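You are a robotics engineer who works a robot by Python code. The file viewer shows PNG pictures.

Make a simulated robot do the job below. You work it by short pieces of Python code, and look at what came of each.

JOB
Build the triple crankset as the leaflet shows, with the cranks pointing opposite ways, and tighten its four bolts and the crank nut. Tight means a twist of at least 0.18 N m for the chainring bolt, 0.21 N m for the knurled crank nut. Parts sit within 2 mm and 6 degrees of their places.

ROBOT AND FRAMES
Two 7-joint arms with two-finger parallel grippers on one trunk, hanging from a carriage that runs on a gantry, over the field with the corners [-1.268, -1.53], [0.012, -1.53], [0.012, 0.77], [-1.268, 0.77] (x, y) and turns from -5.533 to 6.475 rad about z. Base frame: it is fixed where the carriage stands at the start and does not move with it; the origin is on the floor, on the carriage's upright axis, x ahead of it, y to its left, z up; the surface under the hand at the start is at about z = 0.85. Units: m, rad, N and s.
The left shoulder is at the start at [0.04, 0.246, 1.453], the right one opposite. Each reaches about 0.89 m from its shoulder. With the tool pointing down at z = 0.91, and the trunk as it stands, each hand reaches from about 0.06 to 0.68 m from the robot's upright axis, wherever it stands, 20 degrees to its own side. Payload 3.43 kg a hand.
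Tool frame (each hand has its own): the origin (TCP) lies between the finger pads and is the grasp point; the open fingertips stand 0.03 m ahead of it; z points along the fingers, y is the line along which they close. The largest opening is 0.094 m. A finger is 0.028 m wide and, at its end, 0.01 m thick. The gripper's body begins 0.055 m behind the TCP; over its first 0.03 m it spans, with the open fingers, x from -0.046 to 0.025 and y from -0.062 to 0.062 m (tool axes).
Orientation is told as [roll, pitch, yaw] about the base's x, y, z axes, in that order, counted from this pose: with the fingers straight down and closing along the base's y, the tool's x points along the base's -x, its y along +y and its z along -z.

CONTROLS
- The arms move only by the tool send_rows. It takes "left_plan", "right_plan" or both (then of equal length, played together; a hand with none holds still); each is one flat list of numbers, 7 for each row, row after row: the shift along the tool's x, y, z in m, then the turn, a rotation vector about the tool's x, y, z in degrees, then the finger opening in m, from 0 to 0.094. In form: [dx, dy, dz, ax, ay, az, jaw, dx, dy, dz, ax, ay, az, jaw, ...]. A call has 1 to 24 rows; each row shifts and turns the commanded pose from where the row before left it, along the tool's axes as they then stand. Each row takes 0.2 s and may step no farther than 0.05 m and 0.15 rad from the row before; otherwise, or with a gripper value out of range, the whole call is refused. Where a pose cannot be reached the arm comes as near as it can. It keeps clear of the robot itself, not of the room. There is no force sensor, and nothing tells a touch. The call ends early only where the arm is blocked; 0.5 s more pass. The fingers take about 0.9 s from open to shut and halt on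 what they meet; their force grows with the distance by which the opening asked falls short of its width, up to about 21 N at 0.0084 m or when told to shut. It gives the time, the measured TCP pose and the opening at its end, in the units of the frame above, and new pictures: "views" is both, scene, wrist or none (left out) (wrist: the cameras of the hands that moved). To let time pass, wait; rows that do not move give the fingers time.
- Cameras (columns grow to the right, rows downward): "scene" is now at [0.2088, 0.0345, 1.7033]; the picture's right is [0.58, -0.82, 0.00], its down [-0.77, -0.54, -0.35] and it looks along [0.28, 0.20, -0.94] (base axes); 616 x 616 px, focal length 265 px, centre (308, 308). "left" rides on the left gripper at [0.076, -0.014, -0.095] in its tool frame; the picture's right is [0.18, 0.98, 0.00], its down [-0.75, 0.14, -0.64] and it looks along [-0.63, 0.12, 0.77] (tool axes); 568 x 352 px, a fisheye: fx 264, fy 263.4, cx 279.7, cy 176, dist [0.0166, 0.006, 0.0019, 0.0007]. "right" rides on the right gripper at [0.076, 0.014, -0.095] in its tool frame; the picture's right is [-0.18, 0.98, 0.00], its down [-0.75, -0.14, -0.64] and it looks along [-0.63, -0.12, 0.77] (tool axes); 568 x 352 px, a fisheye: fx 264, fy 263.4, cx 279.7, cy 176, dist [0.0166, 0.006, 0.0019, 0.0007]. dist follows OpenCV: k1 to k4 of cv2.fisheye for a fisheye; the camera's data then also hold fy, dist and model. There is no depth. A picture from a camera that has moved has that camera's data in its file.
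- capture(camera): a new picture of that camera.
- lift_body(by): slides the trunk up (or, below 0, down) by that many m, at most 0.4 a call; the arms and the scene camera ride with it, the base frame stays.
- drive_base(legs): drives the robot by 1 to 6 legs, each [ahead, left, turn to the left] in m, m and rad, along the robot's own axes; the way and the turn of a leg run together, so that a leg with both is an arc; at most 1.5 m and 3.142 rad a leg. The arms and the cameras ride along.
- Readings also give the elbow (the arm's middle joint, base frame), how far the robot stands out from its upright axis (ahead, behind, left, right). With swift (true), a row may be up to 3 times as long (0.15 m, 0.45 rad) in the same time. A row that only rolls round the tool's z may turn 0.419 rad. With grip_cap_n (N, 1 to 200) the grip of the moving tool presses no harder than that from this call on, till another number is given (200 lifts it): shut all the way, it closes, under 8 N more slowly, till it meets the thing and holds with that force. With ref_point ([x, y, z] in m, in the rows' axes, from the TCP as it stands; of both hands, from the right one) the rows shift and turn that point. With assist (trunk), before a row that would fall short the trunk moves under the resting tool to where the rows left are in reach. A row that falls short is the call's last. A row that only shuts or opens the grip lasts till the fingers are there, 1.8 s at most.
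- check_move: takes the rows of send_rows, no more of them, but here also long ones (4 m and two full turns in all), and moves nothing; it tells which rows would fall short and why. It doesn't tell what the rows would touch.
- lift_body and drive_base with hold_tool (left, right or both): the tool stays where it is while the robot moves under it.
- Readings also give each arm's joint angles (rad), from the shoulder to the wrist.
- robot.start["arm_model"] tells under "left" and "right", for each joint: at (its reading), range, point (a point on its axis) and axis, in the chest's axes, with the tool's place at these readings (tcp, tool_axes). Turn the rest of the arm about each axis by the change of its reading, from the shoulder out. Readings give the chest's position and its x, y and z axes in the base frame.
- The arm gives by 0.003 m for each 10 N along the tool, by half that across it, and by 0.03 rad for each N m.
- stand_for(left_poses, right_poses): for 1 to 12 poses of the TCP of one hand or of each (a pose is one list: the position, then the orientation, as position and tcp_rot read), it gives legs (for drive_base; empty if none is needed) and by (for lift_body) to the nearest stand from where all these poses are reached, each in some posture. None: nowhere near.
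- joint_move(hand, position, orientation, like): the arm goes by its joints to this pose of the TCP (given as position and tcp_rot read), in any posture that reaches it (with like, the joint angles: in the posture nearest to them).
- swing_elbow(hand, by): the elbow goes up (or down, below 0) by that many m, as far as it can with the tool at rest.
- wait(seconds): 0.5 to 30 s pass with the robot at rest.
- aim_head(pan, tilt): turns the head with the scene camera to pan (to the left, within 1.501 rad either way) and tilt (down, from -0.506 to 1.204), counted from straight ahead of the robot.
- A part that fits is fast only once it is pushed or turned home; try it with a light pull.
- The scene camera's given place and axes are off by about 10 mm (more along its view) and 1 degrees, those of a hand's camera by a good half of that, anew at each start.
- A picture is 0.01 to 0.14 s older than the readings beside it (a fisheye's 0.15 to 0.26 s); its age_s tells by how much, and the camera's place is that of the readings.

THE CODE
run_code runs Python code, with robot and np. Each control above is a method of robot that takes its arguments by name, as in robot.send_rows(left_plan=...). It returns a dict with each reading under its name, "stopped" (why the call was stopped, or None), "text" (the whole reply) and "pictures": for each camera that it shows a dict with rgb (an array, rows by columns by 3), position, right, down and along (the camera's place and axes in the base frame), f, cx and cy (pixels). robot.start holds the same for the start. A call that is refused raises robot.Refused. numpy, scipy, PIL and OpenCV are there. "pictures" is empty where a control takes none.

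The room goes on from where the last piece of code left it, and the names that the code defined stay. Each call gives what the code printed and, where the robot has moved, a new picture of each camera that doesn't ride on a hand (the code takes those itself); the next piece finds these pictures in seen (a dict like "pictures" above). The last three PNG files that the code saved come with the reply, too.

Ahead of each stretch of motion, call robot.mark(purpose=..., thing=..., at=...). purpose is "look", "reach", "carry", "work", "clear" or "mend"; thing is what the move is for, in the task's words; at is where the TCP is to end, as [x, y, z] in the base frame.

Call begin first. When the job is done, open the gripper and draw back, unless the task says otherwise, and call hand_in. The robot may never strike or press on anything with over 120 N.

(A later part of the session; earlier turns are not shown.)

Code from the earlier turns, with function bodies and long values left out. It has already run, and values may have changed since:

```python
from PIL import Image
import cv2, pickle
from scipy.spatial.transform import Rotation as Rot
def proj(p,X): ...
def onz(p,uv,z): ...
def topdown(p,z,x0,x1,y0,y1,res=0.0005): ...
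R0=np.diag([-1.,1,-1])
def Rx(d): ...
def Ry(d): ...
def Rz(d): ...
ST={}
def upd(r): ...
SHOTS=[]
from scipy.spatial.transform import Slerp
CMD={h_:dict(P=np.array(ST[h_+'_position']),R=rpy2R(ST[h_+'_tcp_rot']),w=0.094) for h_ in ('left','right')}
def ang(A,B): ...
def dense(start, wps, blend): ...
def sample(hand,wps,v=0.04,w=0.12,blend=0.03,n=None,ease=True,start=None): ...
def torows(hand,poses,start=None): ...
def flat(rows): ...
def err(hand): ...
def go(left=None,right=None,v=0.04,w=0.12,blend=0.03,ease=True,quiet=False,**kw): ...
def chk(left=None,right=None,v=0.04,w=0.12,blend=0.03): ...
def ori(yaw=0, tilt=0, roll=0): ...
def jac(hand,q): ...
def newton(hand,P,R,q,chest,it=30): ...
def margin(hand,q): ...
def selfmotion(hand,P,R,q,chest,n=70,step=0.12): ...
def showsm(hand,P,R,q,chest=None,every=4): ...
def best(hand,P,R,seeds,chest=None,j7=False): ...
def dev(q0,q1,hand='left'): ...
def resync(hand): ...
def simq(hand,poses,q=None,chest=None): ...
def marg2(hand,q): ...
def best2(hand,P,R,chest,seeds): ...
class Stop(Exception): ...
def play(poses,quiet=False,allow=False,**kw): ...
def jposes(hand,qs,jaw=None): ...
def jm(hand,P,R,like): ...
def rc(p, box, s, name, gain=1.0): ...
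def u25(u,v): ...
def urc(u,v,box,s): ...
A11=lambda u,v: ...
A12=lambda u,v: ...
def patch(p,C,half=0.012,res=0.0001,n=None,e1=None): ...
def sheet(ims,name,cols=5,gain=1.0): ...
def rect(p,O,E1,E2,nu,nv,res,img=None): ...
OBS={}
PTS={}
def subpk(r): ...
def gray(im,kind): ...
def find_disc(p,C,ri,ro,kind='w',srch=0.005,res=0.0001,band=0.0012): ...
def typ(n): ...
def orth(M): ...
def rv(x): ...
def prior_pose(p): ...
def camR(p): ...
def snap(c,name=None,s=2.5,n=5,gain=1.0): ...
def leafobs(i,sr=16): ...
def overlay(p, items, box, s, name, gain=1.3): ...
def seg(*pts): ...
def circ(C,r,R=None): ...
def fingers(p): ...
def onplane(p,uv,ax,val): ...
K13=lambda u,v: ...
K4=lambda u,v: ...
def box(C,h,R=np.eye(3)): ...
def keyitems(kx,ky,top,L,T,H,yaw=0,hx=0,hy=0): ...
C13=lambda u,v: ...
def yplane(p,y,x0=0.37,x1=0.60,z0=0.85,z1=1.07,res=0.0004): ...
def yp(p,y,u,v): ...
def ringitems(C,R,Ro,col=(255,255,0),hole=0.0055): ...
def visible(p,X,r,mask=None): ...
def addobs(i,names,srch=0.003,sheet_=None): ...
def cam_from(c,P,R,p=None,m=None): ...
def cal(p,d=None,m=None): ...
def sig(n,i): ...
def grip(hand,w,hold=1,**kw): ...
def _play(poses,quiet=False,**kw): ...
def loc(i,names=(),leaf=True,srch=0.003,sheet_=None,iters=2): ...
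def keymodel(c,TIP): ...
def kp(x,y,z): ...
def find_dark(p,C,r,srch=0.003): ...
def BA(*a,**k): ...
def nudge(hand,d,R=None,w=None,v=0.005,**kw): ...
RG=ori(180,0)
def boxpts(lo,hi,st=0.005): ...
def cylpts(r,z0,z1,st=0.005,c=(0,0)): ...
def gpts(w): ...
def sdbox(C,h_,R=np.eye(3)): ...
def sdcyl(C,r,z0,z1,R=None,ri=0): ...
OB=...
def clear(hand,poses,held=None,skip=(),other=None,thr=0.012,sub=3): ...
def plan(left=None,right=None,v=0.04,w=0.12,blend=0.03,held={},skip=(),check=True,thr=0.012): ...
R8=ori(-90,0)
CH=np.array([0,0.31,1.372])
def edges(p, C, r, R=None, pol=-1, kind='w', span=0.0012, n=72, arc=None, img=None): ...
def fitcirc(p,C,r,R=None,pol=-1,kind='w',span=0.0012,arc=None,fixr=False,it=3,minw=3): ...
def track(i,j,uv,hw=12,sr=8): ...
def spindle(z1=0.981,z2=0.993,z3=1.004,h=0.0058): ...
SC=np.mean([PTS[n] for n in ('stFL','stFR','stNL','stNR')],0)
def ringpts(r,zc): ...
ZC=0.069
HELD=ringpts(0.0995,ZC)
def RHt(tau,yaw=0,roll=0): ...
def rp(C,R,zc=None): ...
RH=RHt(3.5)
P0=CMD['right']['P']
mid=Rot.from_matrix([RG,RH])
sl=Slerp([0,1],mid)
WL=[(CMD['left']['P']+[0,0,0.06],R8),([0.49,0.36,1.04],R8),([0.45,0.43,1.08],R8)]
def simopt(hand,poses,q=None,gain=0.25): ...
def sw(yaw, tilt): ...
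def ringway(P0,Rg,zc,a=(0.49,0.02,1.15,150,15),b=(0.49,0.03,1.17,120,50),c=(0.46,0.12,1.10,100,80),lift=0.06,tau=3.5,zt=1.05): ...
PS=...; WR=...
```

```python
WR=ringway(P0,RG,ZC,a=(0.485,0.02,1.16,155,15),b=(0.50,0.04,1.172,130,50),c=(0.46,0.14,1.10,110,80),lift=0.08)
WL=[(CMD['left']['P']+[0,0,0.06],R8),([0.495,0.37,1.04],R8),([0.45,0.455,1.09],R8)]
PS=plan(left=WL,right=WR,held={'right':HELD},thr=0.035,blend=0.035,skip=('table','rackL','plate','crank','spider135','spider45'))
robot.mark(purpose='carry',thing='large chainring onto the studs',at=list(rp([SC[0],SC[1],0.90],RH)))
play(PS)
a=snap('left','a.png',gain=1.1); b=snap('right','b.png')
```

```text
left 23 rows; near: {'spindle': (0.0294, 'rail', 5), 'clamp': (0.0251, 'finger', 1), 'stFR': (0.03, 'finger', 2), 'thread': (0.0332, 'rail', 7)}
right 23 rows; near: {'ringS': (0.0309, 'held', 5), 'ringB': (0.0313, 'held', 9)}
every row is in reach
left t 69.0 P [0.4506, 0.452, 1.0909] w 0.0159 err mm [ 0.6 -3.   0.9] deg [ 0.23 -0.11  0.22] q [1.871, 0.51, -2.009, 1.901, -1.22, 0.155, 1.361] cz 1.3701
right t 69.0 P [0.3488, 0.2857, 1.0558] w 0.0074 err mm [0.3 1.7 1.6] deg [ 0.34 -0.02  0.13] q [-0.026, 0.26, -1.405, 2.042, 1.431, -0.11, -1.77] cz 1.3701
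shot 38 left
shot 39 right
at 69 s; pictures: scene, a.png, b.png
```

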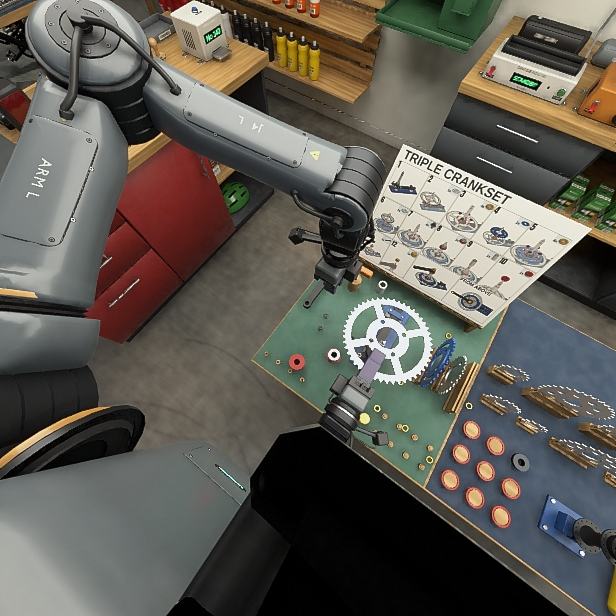

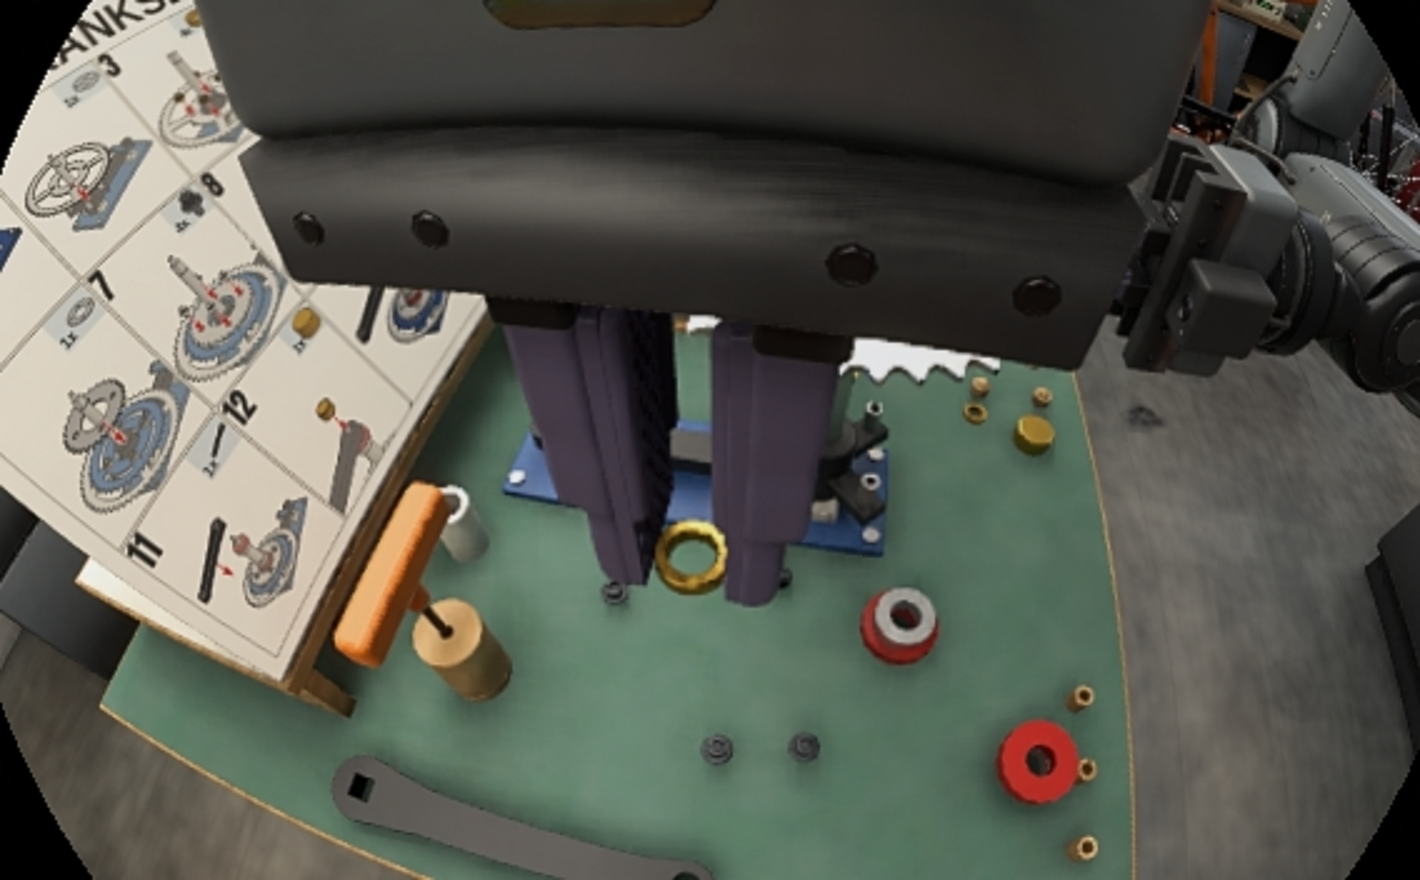

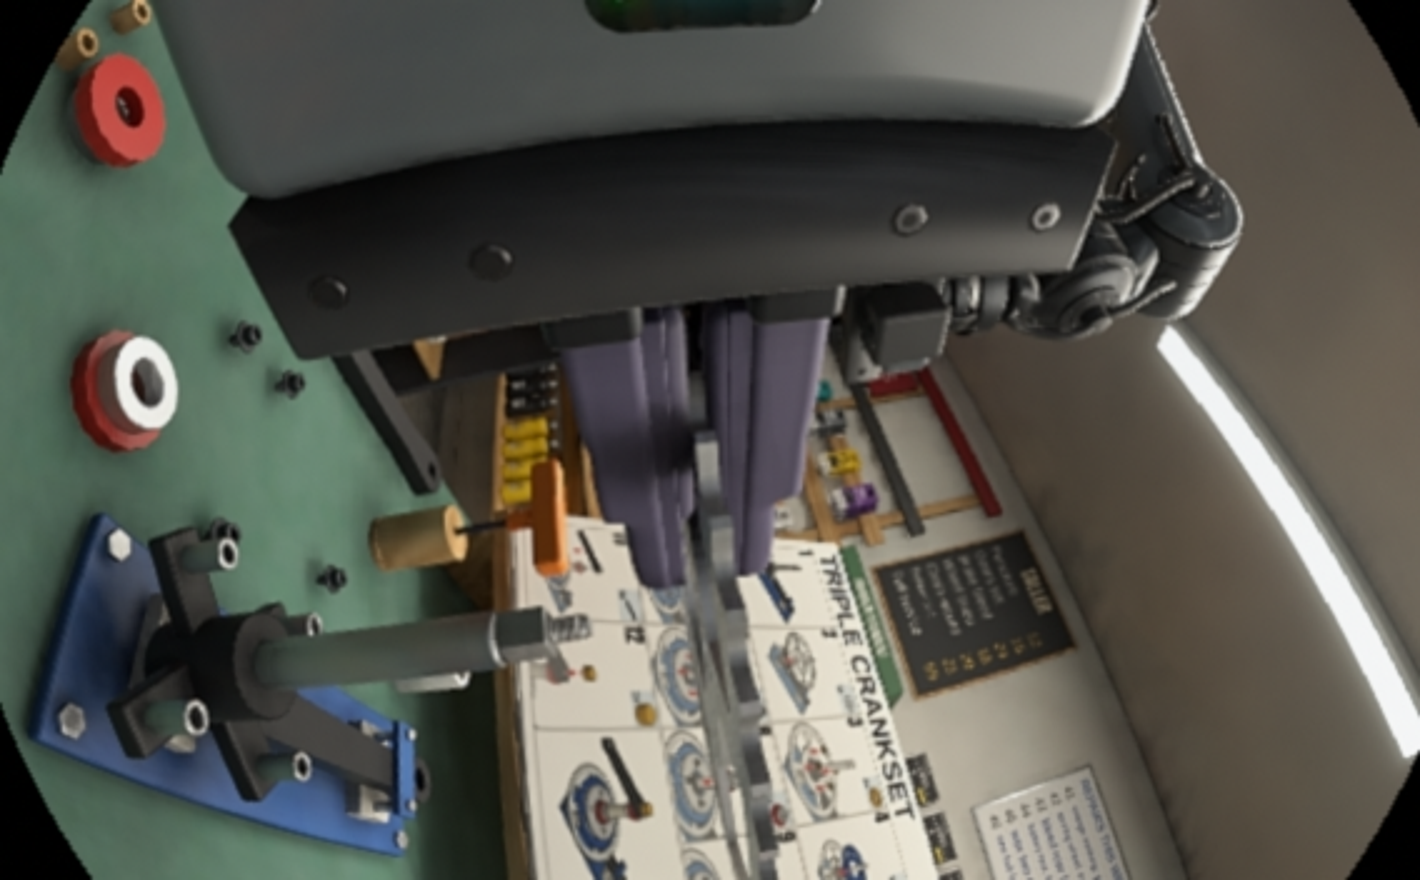

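```python
ims=[]
c39=loc(39,['stNL','stNR','stFR','scNL','scNR','cupS'],sheet_=ims,srch=0.004); c38=loc(38,['stNL','stNR','scNL','scNR','scFL','cupS','sp4'],sheet_=ims,srch=0.004)
def ringmodel(c,zc,r,droop=0,yoff=0,roll=0,xoff=0,th=0.003):
    P,R=c['P'],c['R']; Rr=R@Rz(roll)@Rx(-droop); C=P+R@np.array([xoff,yoff,-0.02])+Rr@np.array([0,0,zc+0.02]); Rp=Rr@np.array([[0,1,0],[0,0,1],[1,0,0]]).astype(float)
    return C,Rp
C,Rp=ringmodel(c39,ZC,0.0995); print(C,Rp)
it=[(circ(C+Rp[:,2]*s*0.0015,0.0995,Rp),(255,0,0)) for s in(1,-1)]+[(circ(C+Rp[:,2]*s*0.0015,0.048,Rp),(0,255,0)) for s in(1,)]
i1=overlay(c39,it+fingers(c39),(600,300,840,880),5,None,1.5); i2=overlay(c39,[],(600,300,840,880),5,None,1.8); sheet([i1,i2],'a.png',2)
overlay(c38,it,(660,300,1060,420),8,'b.png',1.0)
rc(SHOTS[38],(600,490,790,630),14,'c.png',1.4)
```

```text
loc 39 24 rms 0.19 max 0.33 cupS d [-0.9 -1.2 -1.3  0.2  0.3  1.7] true-cmd [-0.7  1.1  0.8] [5.8 1.  4.3]
loc 38 21 rms 0.13 max 0.30 scNL d [ 0.4 -0.8 -0.8 -0.5  0.8  0.5] true-cmd [ 0.6 -3.5 -0.4] [4.  0.4 3.1]
[0.4166 0.2854 1.0508] [[ 0.9981  0.0043 -0.062 ]
 [ 0.0046 -1.      0.0056]
 [-0.062  -0.0058 -0.9981]]
at 69 s; pictures: a.png, b.png, c.png
```

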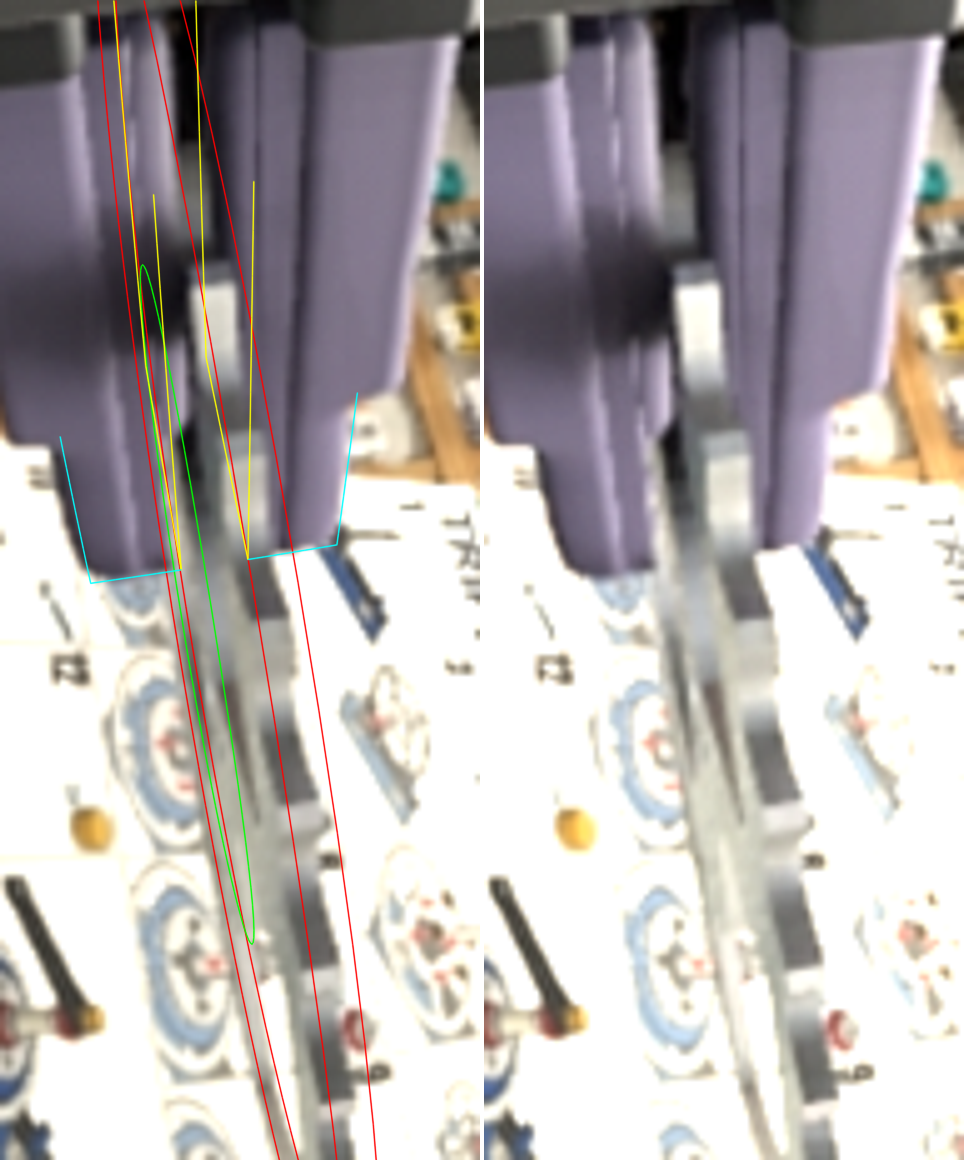

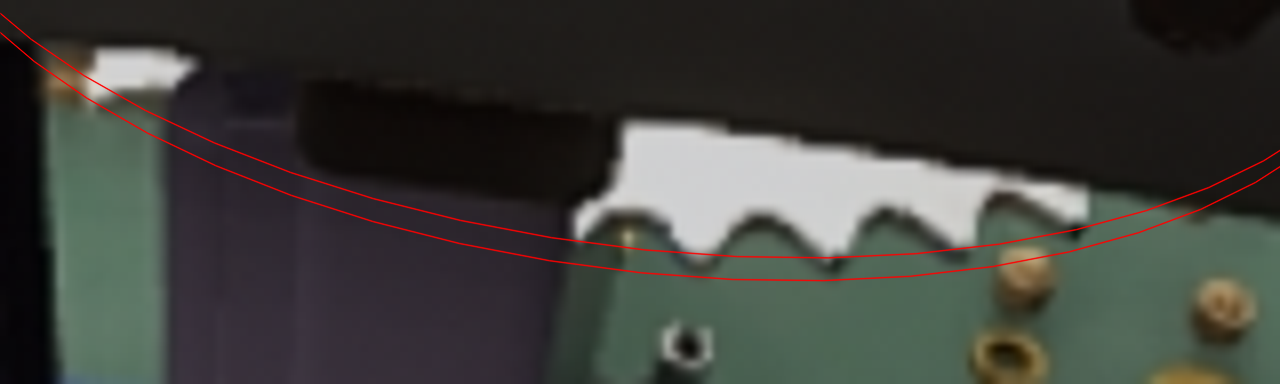

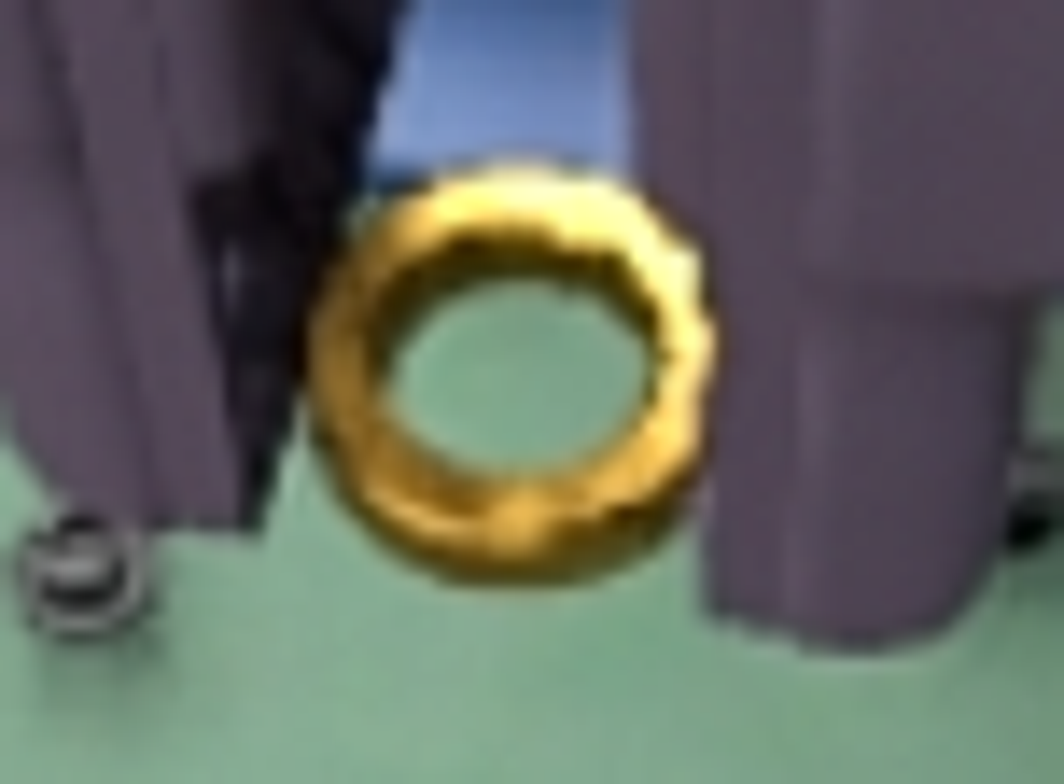

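```python
RH=RHt(2.0)
WR=[(rp([SC[0]+0.0005,SC[1]-0.001,0.9135],RH),RH)]
WL=[([0.445,0.40,1.10],R8),([0.43,0.265,1.07],R8)]
PS=plan(left=WL,right=WR,held={'right':HELD},thr=0.02,v=0.025)
```

```text
left 9 rows; near: {}
right 9 rows; near: {'spindle': (0.0159, 'held', 9), 'stNR': (0.0067, 'held', 9), 'hub': (0.0083, 'held', 9), 'stFL': (0.0045, 'held', 9), 'stFR': (0.0048, 'held', 9), 'stNL': (0.0066, 'held', 9), 'nut': (0.0175, 'cam', 9), 'spider45': (0.0168, 'tip', 9), 'spider135': (0.0174, 'tip', 9)}
every row is in reach
at 69 s; pictures: scene
```

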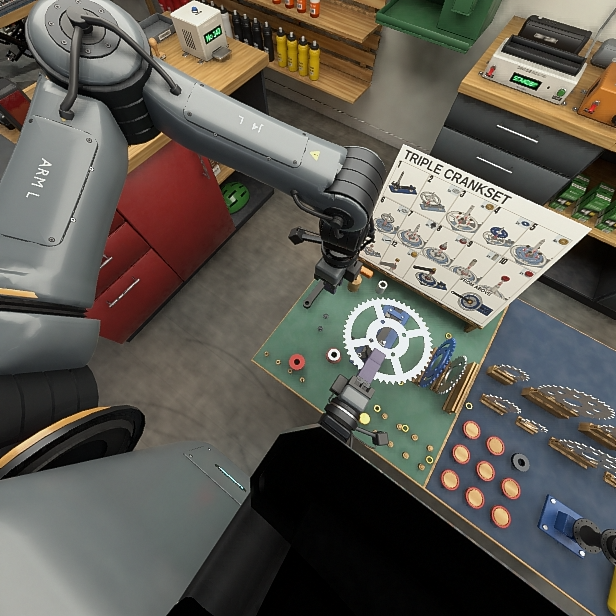

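```python
play(PS)
a=snap('left','a.png',gain=1.0); b=snap('right','b.png')
```

```text
left t 71.4 P [0.4298, 0.2643, 1.0708] w 0.0159 err mm [-0.2 -0.7  0.8] deg [ 0.11 -0.11  0.22] q [1.77, 0.007, -1.915, 1.604, -1.227, 0.187, 1.595] cz 1.3695
right t 71.4 P [0.3493, 0.2832, 0.9157] w 0.0074 err mm [ 0.4  0.2 -0.2] deg [ 0.   -0.01  0.01] q [-0.222, 0.157, -1.121, 1.567, 1.154, 0.187, -1.407] cz 1.3695
shot 40 left
shot 41 right
at 71 s; pictures: scene, a.png, b.png
```

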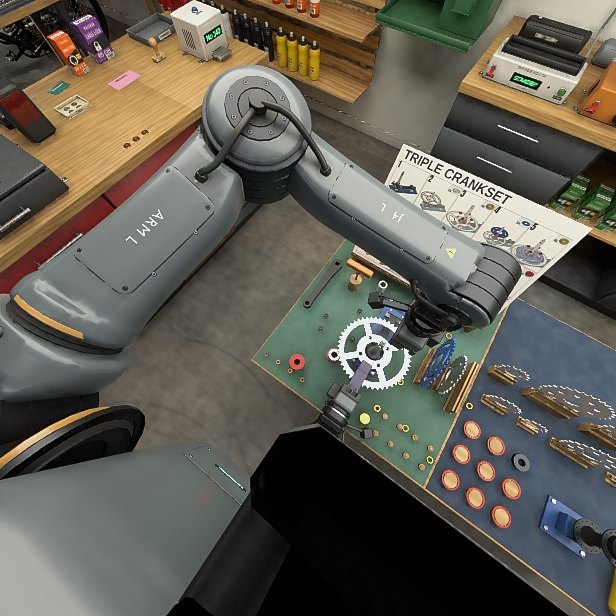

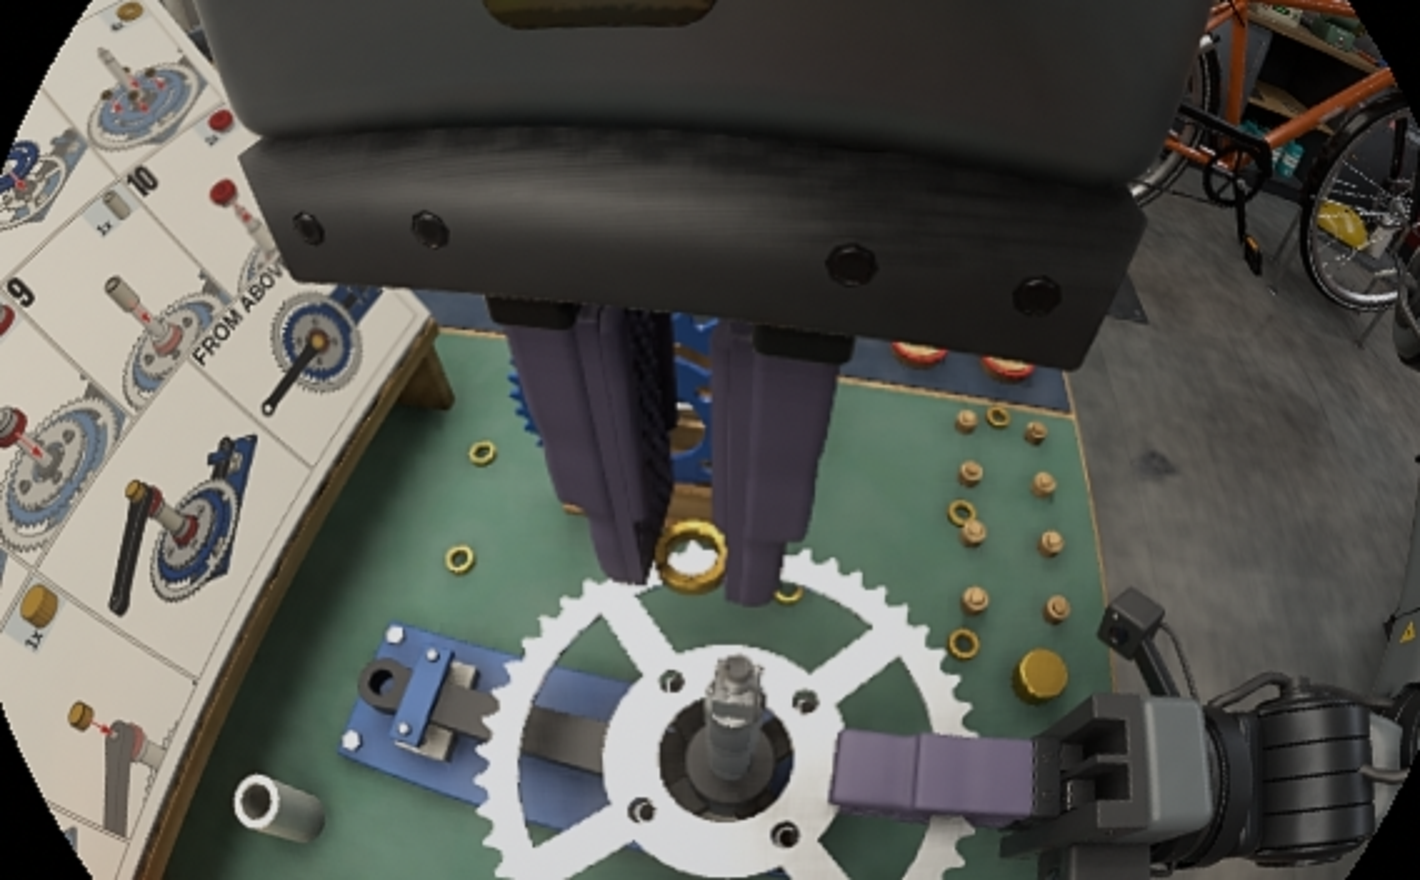

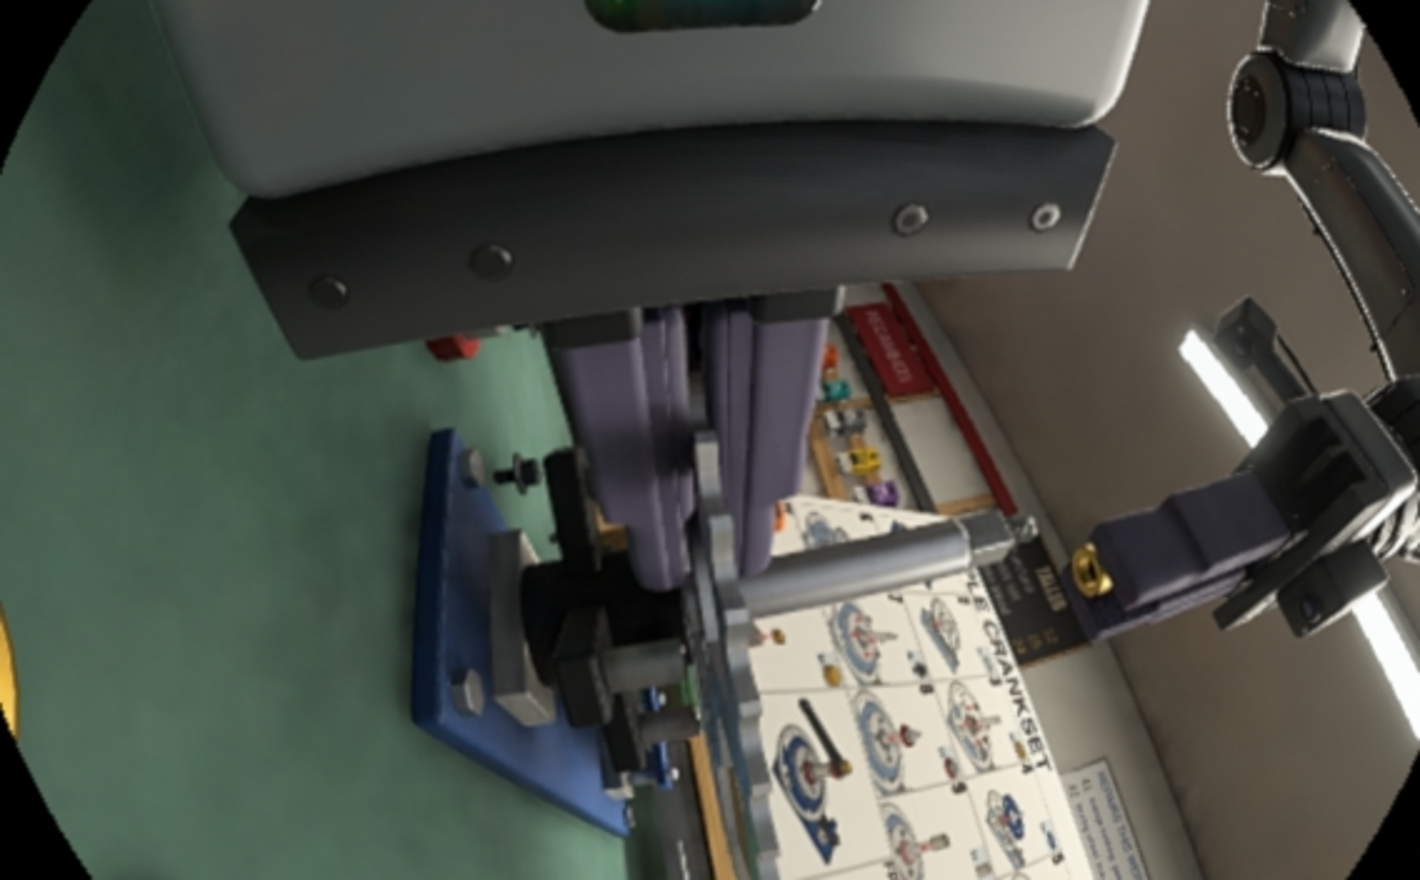

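```python
STN=['stFL','stNL','stNR','stFR']; STA=np.radians([45,135,225,315])
ST0=np.array([PTS[n] for n in STN]); print(ST0, np.linalg.norm(ST0-SC,axis=1), np.degrees(np.arctan2(*(ST0-SC)[:,1::-1].T)))
def ringfit(c,z,tau,kind='w',pol=1,show='a.png',C0=None,rh=0.0055,use=(0,1,2,3),gain=1.0,r_in=0.0255):
    # top face of the held ring at height z (its centre), tilted by tau
    Rr=Ry(tau); C=np.r_[SC[:2] if C0 is None else C0,z]; H=[];ims=[]
    f=fitcirc(c,C,r_in,Rr,pol,kind,0.003); print('centre hole',f)
    if f is not None and C0 is None: C=f[0]
    for k in use:
        X=C+Rr@np.array([0.038*np.cos(STA[k]),0.038*np.sin(STA[k]),0])
        f=fitcirc(c,X,rh,Rr,pol,kind,0.0016,fixr=True); f=fitcirc(c,f[0],rh,Rr,pol,kind,0.0008); H.append(f[0])
        print(STN[k],'hole-stud mm',np.round((f[0]-ST0[k])*1000,2),'r %.2f e %.2f'%(f[1]*1000,f[2]*1000))
        im=np.clip(patch(c,ST0[k],0.009,0.00006)*gain,0,255).astype(np.uint8); 
        for XX,col in ((circ(f[0],f[1],Rr),(255,0,0)),(circ(ST0[k],0.0049),(0,255,0)),(circ(ST0[k],0.0032),(0,255,0))):
            Y=onz(c,proj(c,XX),ST0[k][2])-ST0[k]; cv2.polylines(im,[np.round((np.c_[-Y[:,1],-Y[:,0]]/0.00006+150)*16).astype(np.int32)],False,col,1,cv2.LINE_AA,4)
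        ims.append(im); ims.append(np.clip(patch(c,ST0[k],0.009,0.00006)*gain,0,255).astype(np.uint8))
    H=np.array(H); S_=ST0[list(use)]; a_=H[:,:2]-H[:,:2].mean(0); b_=S_[:,:2]-S_[:,:2].mean(0)
    yaw=np.arctan2((b_[:,0]*a_[:,1]-b_[:,1]*a_[:,0]).sum(),(a_*b_).sum()); sc=np.linalg.norm(a_)/np.linalg.norm(b_)
    off=H.mean(0)-S_.mean(0); print('offset mm',np.round(off*1000,2),'yaw deg %.2f'%np.degrees(yaw),'scale %.4f -> dz %.1f mm'%(sc,(sc-1)*(c['position'][2]-z)*1000))
    if show: sheet(ims[0::2]+ims[1::2],show,len(use))
    return off,yaw
c40=loc(40,['scFL','scFR','sleeve','sp1','sp2','sp4','sp6']); c41=loc(41,[])
ringfit(c40,0.915,2.0)
C,Rp=ringmodel(c41,ZC,0.0995); print(C)
it=[(circ(C+Rp[:,2]*s*0.0015,0.0995,Rp),(255,0,0)) for s in(1,-1)]+[(circ(s_,0.0049),(0,255,0)) for s_ in ST0]+[(circ(np.r_[s_[:2],0.889],0.0049),(0,255,0)) for s_ in ST0]
i1=overlay(c41,it,(540,420,820,880),6,None,1.6); i2=overlay(c41,[],(540,420,820,880),6,None,2); sheet([i1,i2],'b.png',2)
```

```text
[[0.4441 0.3109 0.907 ]
 [0.3905 0.3108 0.907 ]
 [0.3905 0.257  0.907 ]
 [0.4442 0.2573 0.907 ]] [0.038  0.0379 0.0381 0.0379] [  45.1506  135.001  -134.8414  -44.8202]
loc 40 22 rms 0.51 max 2.34 sp2 d [ 0.5 -1.  -0.9  0.9  0.5 -1.1] true-cmd [ 0.5 -1.6  0.1] [ 4.2 -0.3  3.2]
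loc 41 21 rms 0.17 max 0.45 L36 d [-0.9  0.3 -0.   4.8 -0.   0.5] true-cmd [-1.   1.5  0.1] [ 4.9 -0.3  0.2]
centre hole (array([0.4193, 0.2844, 0.9149]), np.float64(0.025519380279456216), 0.00013000781088866244)
stFL hole-stud mm [1.77 0.5  7.02] r 5.00 e 0.12
stNL hole-stud mm [ 1.88 -0.11  8.9 ] r 5.12 e 0.12
stNR hole-stud mm [2.34 0.04 8.89] r 5.05 e 0.12
stFR hole-stud mm [1.95 0.63 6.97] r 5.01 e 0.12
offset mm [1.98 0.26 7.95] yaw deg 0.49 scale 0.9964 -> dz -0.9 mm
[0.4169 0.2845 0.9137]
at 71 s; pictures: a.png, b.png
```

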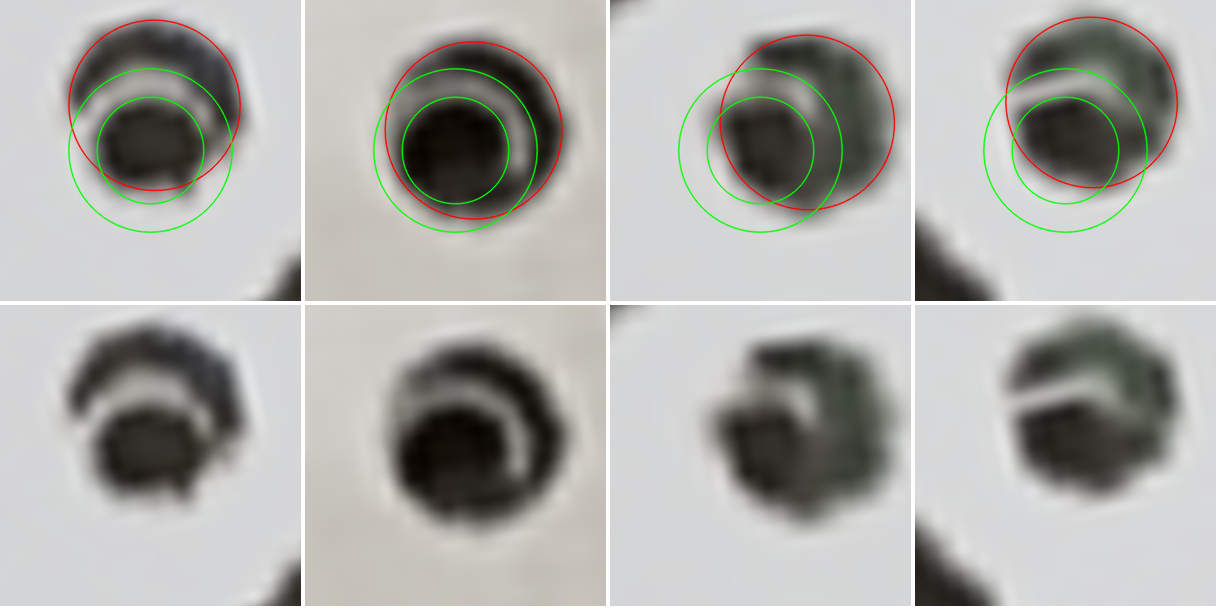

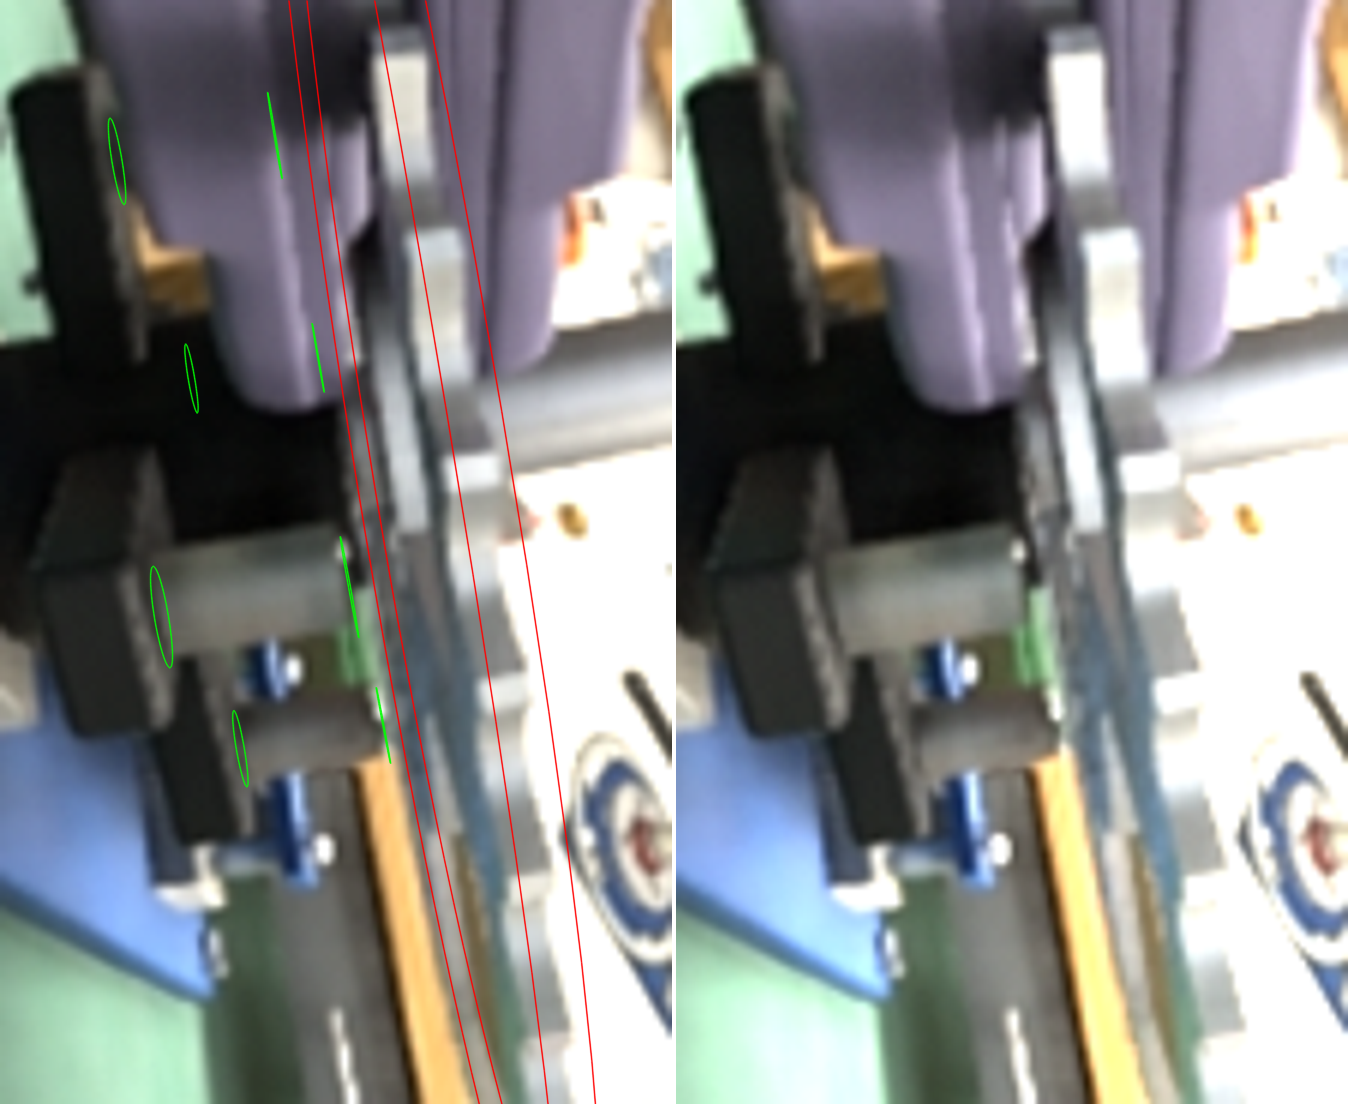

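```python
OBS['sp2'].pop(40,None)
def adj(hand,d,yaw=0,about=None,R=None,v=0.004,w=None,**kw):
    c=CMD[hand]; A=c['P']+c['R']@np.array([0,0,ZC]) if about is None else np.array(about); Q=Rz(yaw) if R is None else R
    return go(**{hand:[(A+Q@(c['P']-A)+np.array(d)/1000,Q@c['R'],w)]},v=v,**kw)
adj('right',[-2.0,-0.05,-2.0],-0.5)
a=snap('left'); c=loc(a['id'],['scFL','scFR','sleeve','sp1','sp4','sp6'])
ringfit(c,0.9122,2.0,rh=0.0051)
Image.fromarray(patch(c,PTS['sp2'],0.02,0.0001)).save('b.png')
```

```text
right t 72.0 P [0.3466, 0.2859, 0.9151] w 0.0074 err mm [-0.3  2.4  1.2] deg [-0.06 -0.01 -0.  ] q [-0.225, 0.147, -1.121, 1.557, 1.162, 0.192, -1.405] cz 1.3695
shot 42 left
loc 42 21 rms 0.10 max 0.20 scFR d [ 0.5 -1.5 -0.9 -0.3  0.6 -1.1] true-cmd [ 0.5 -1.6 -0. ] [ 4.2 -0.2  3.2]
centre hole (array([0.4177, 0.2841, 0.9122]), np.float64(0.025620531351551817), 0.0001149170148498345)
stFL hole-stud mm [1.03 0.36 4.25] r 4.52 e 0.16
stNL hole-stud mm [ 0.17 -0.25  6.16] r 5.10 e 0.13
stNR hole-stud mm [ 0.7  -0.2   6.15] r 4.98 e 0.15
stFR hole-stud mm [0.9  0.16 4.2 ] r 4.78 e 0.16
offset mm [0.7  0.02 5.19] yaw deg 0.36 scale 1.0057 -> dz 1.5 mm
at 72 s; pictures: scene, a.png, b.png
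```

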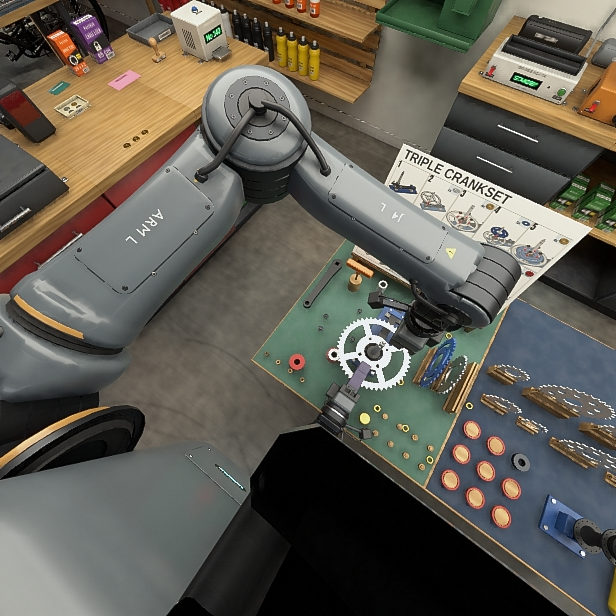

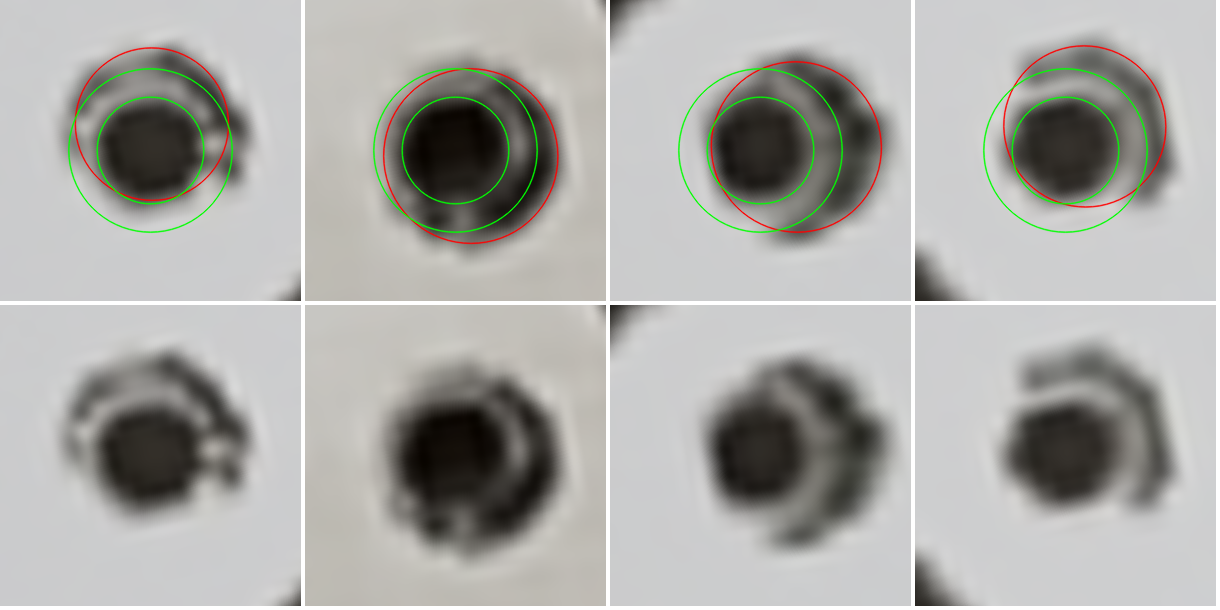

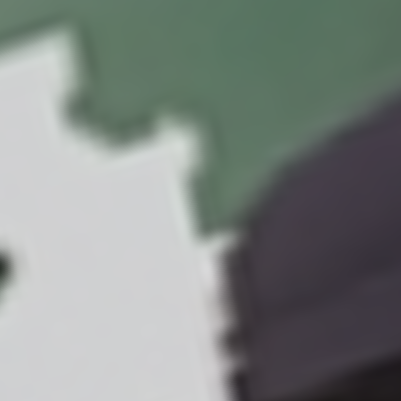

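```python
print(onz(c,[u25(459,558),u25(482,453),u25(787,594)],0.8541))
for n in ('sp1','sp2','sp3','sp7'): uv=proj(c,PTS[n])[0]; print(n,(567-uv[0])*2.5,(351-uv[1])*2.5)
s=snap('scene'); Image.fromarray(topdown(s,0.85,0.2,0.7,-0.1,0.6)).save('a.png')
Image.fromarray(topdown(cal(14),0.854,0.4,0.7,-0.1,0.3,0.0004)).save('b.png')
```

```text
[[0.5885 0.1972 0.8541]
 [0.6055 0.1229 0.8541]
 [0.4053 0.1802 0.8541]]
sp1 480.58628427154474 451.01958510543705
sp2 601.5897954333303 581.8749313554442
sp3 786.2295526799472 586.3929446886124
sp7 746.9444372183339 345.67981870754
shot 43 scene
at 72 s; pictures: a.png, b.png
```

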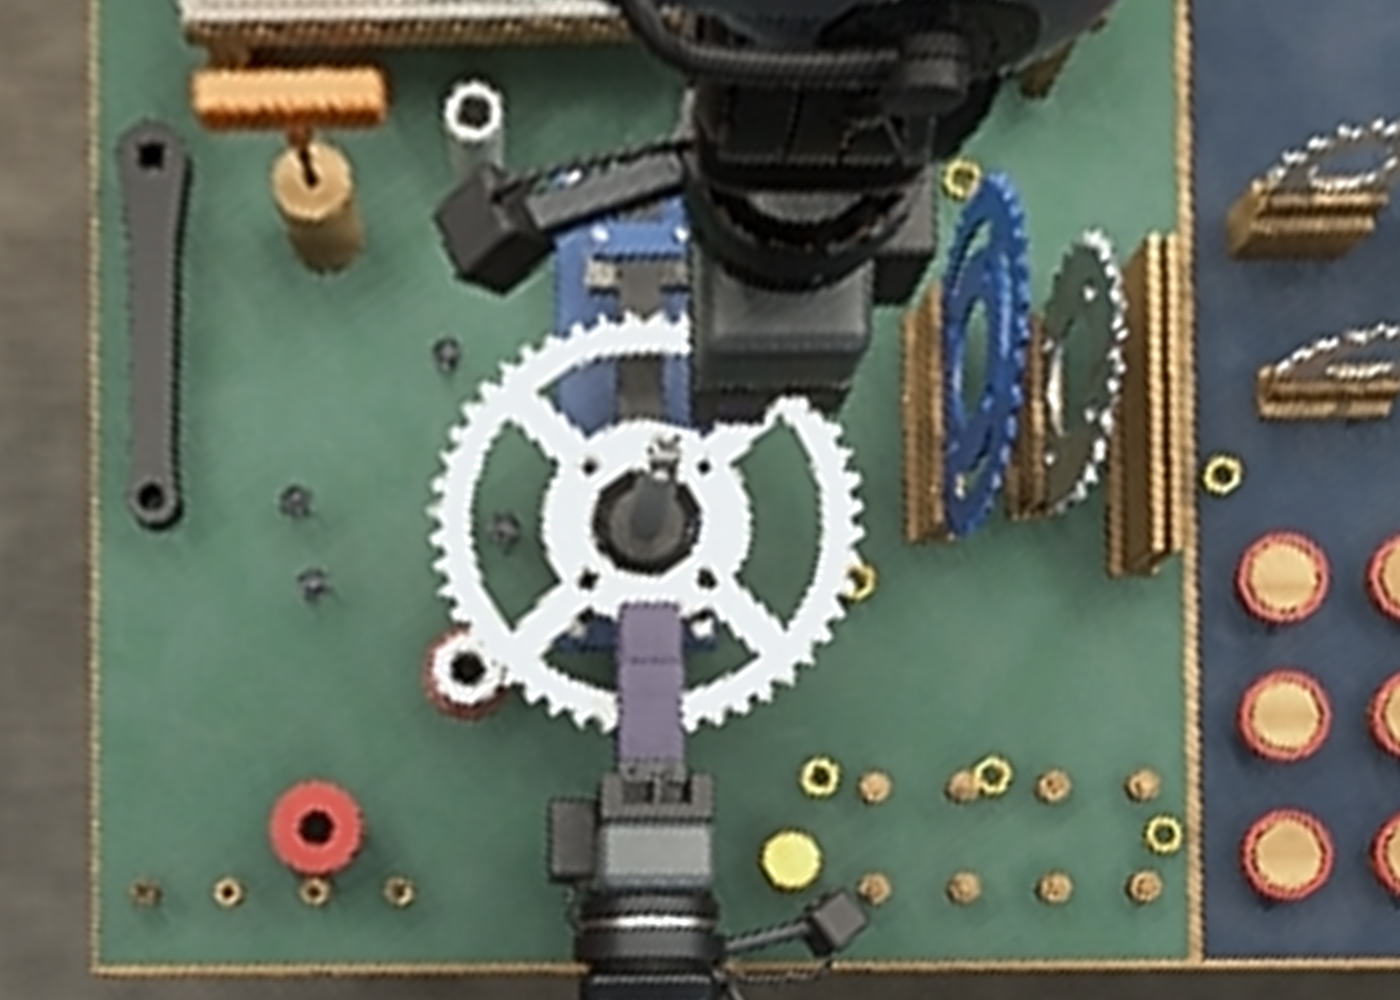

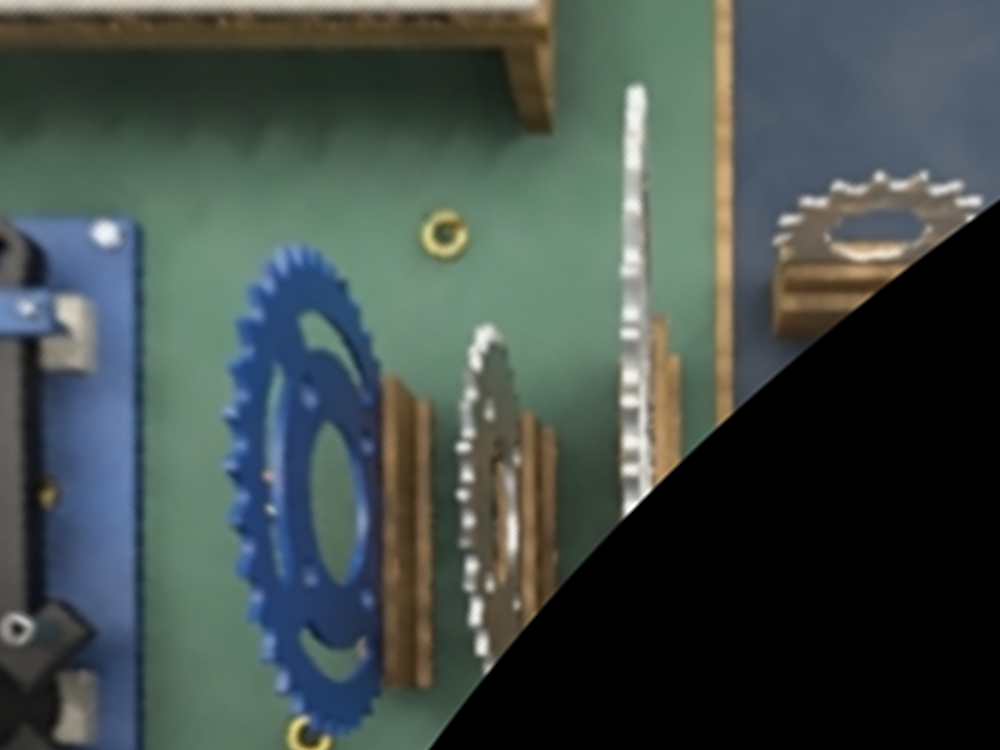

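```python
ims=[]
for i in (32,33,34,35,36,37,39,40):
    im=topdown(cal(i),0.854,0.45,0.65,0.10,0.30,0.0006).copy(); cv2.putText(im,str(i),(5,20),0,0.7,(255,255,0),2); ims.append(im)
sheet(ims,'a.png',4,1.3)
Image.fromarray(SHOTS[36]['rgb']).rotate(180).resize((1420,880),Image.BICUBIC).save('b.png')
```

```text
at 72 s; pictures: a.png, b.png
```

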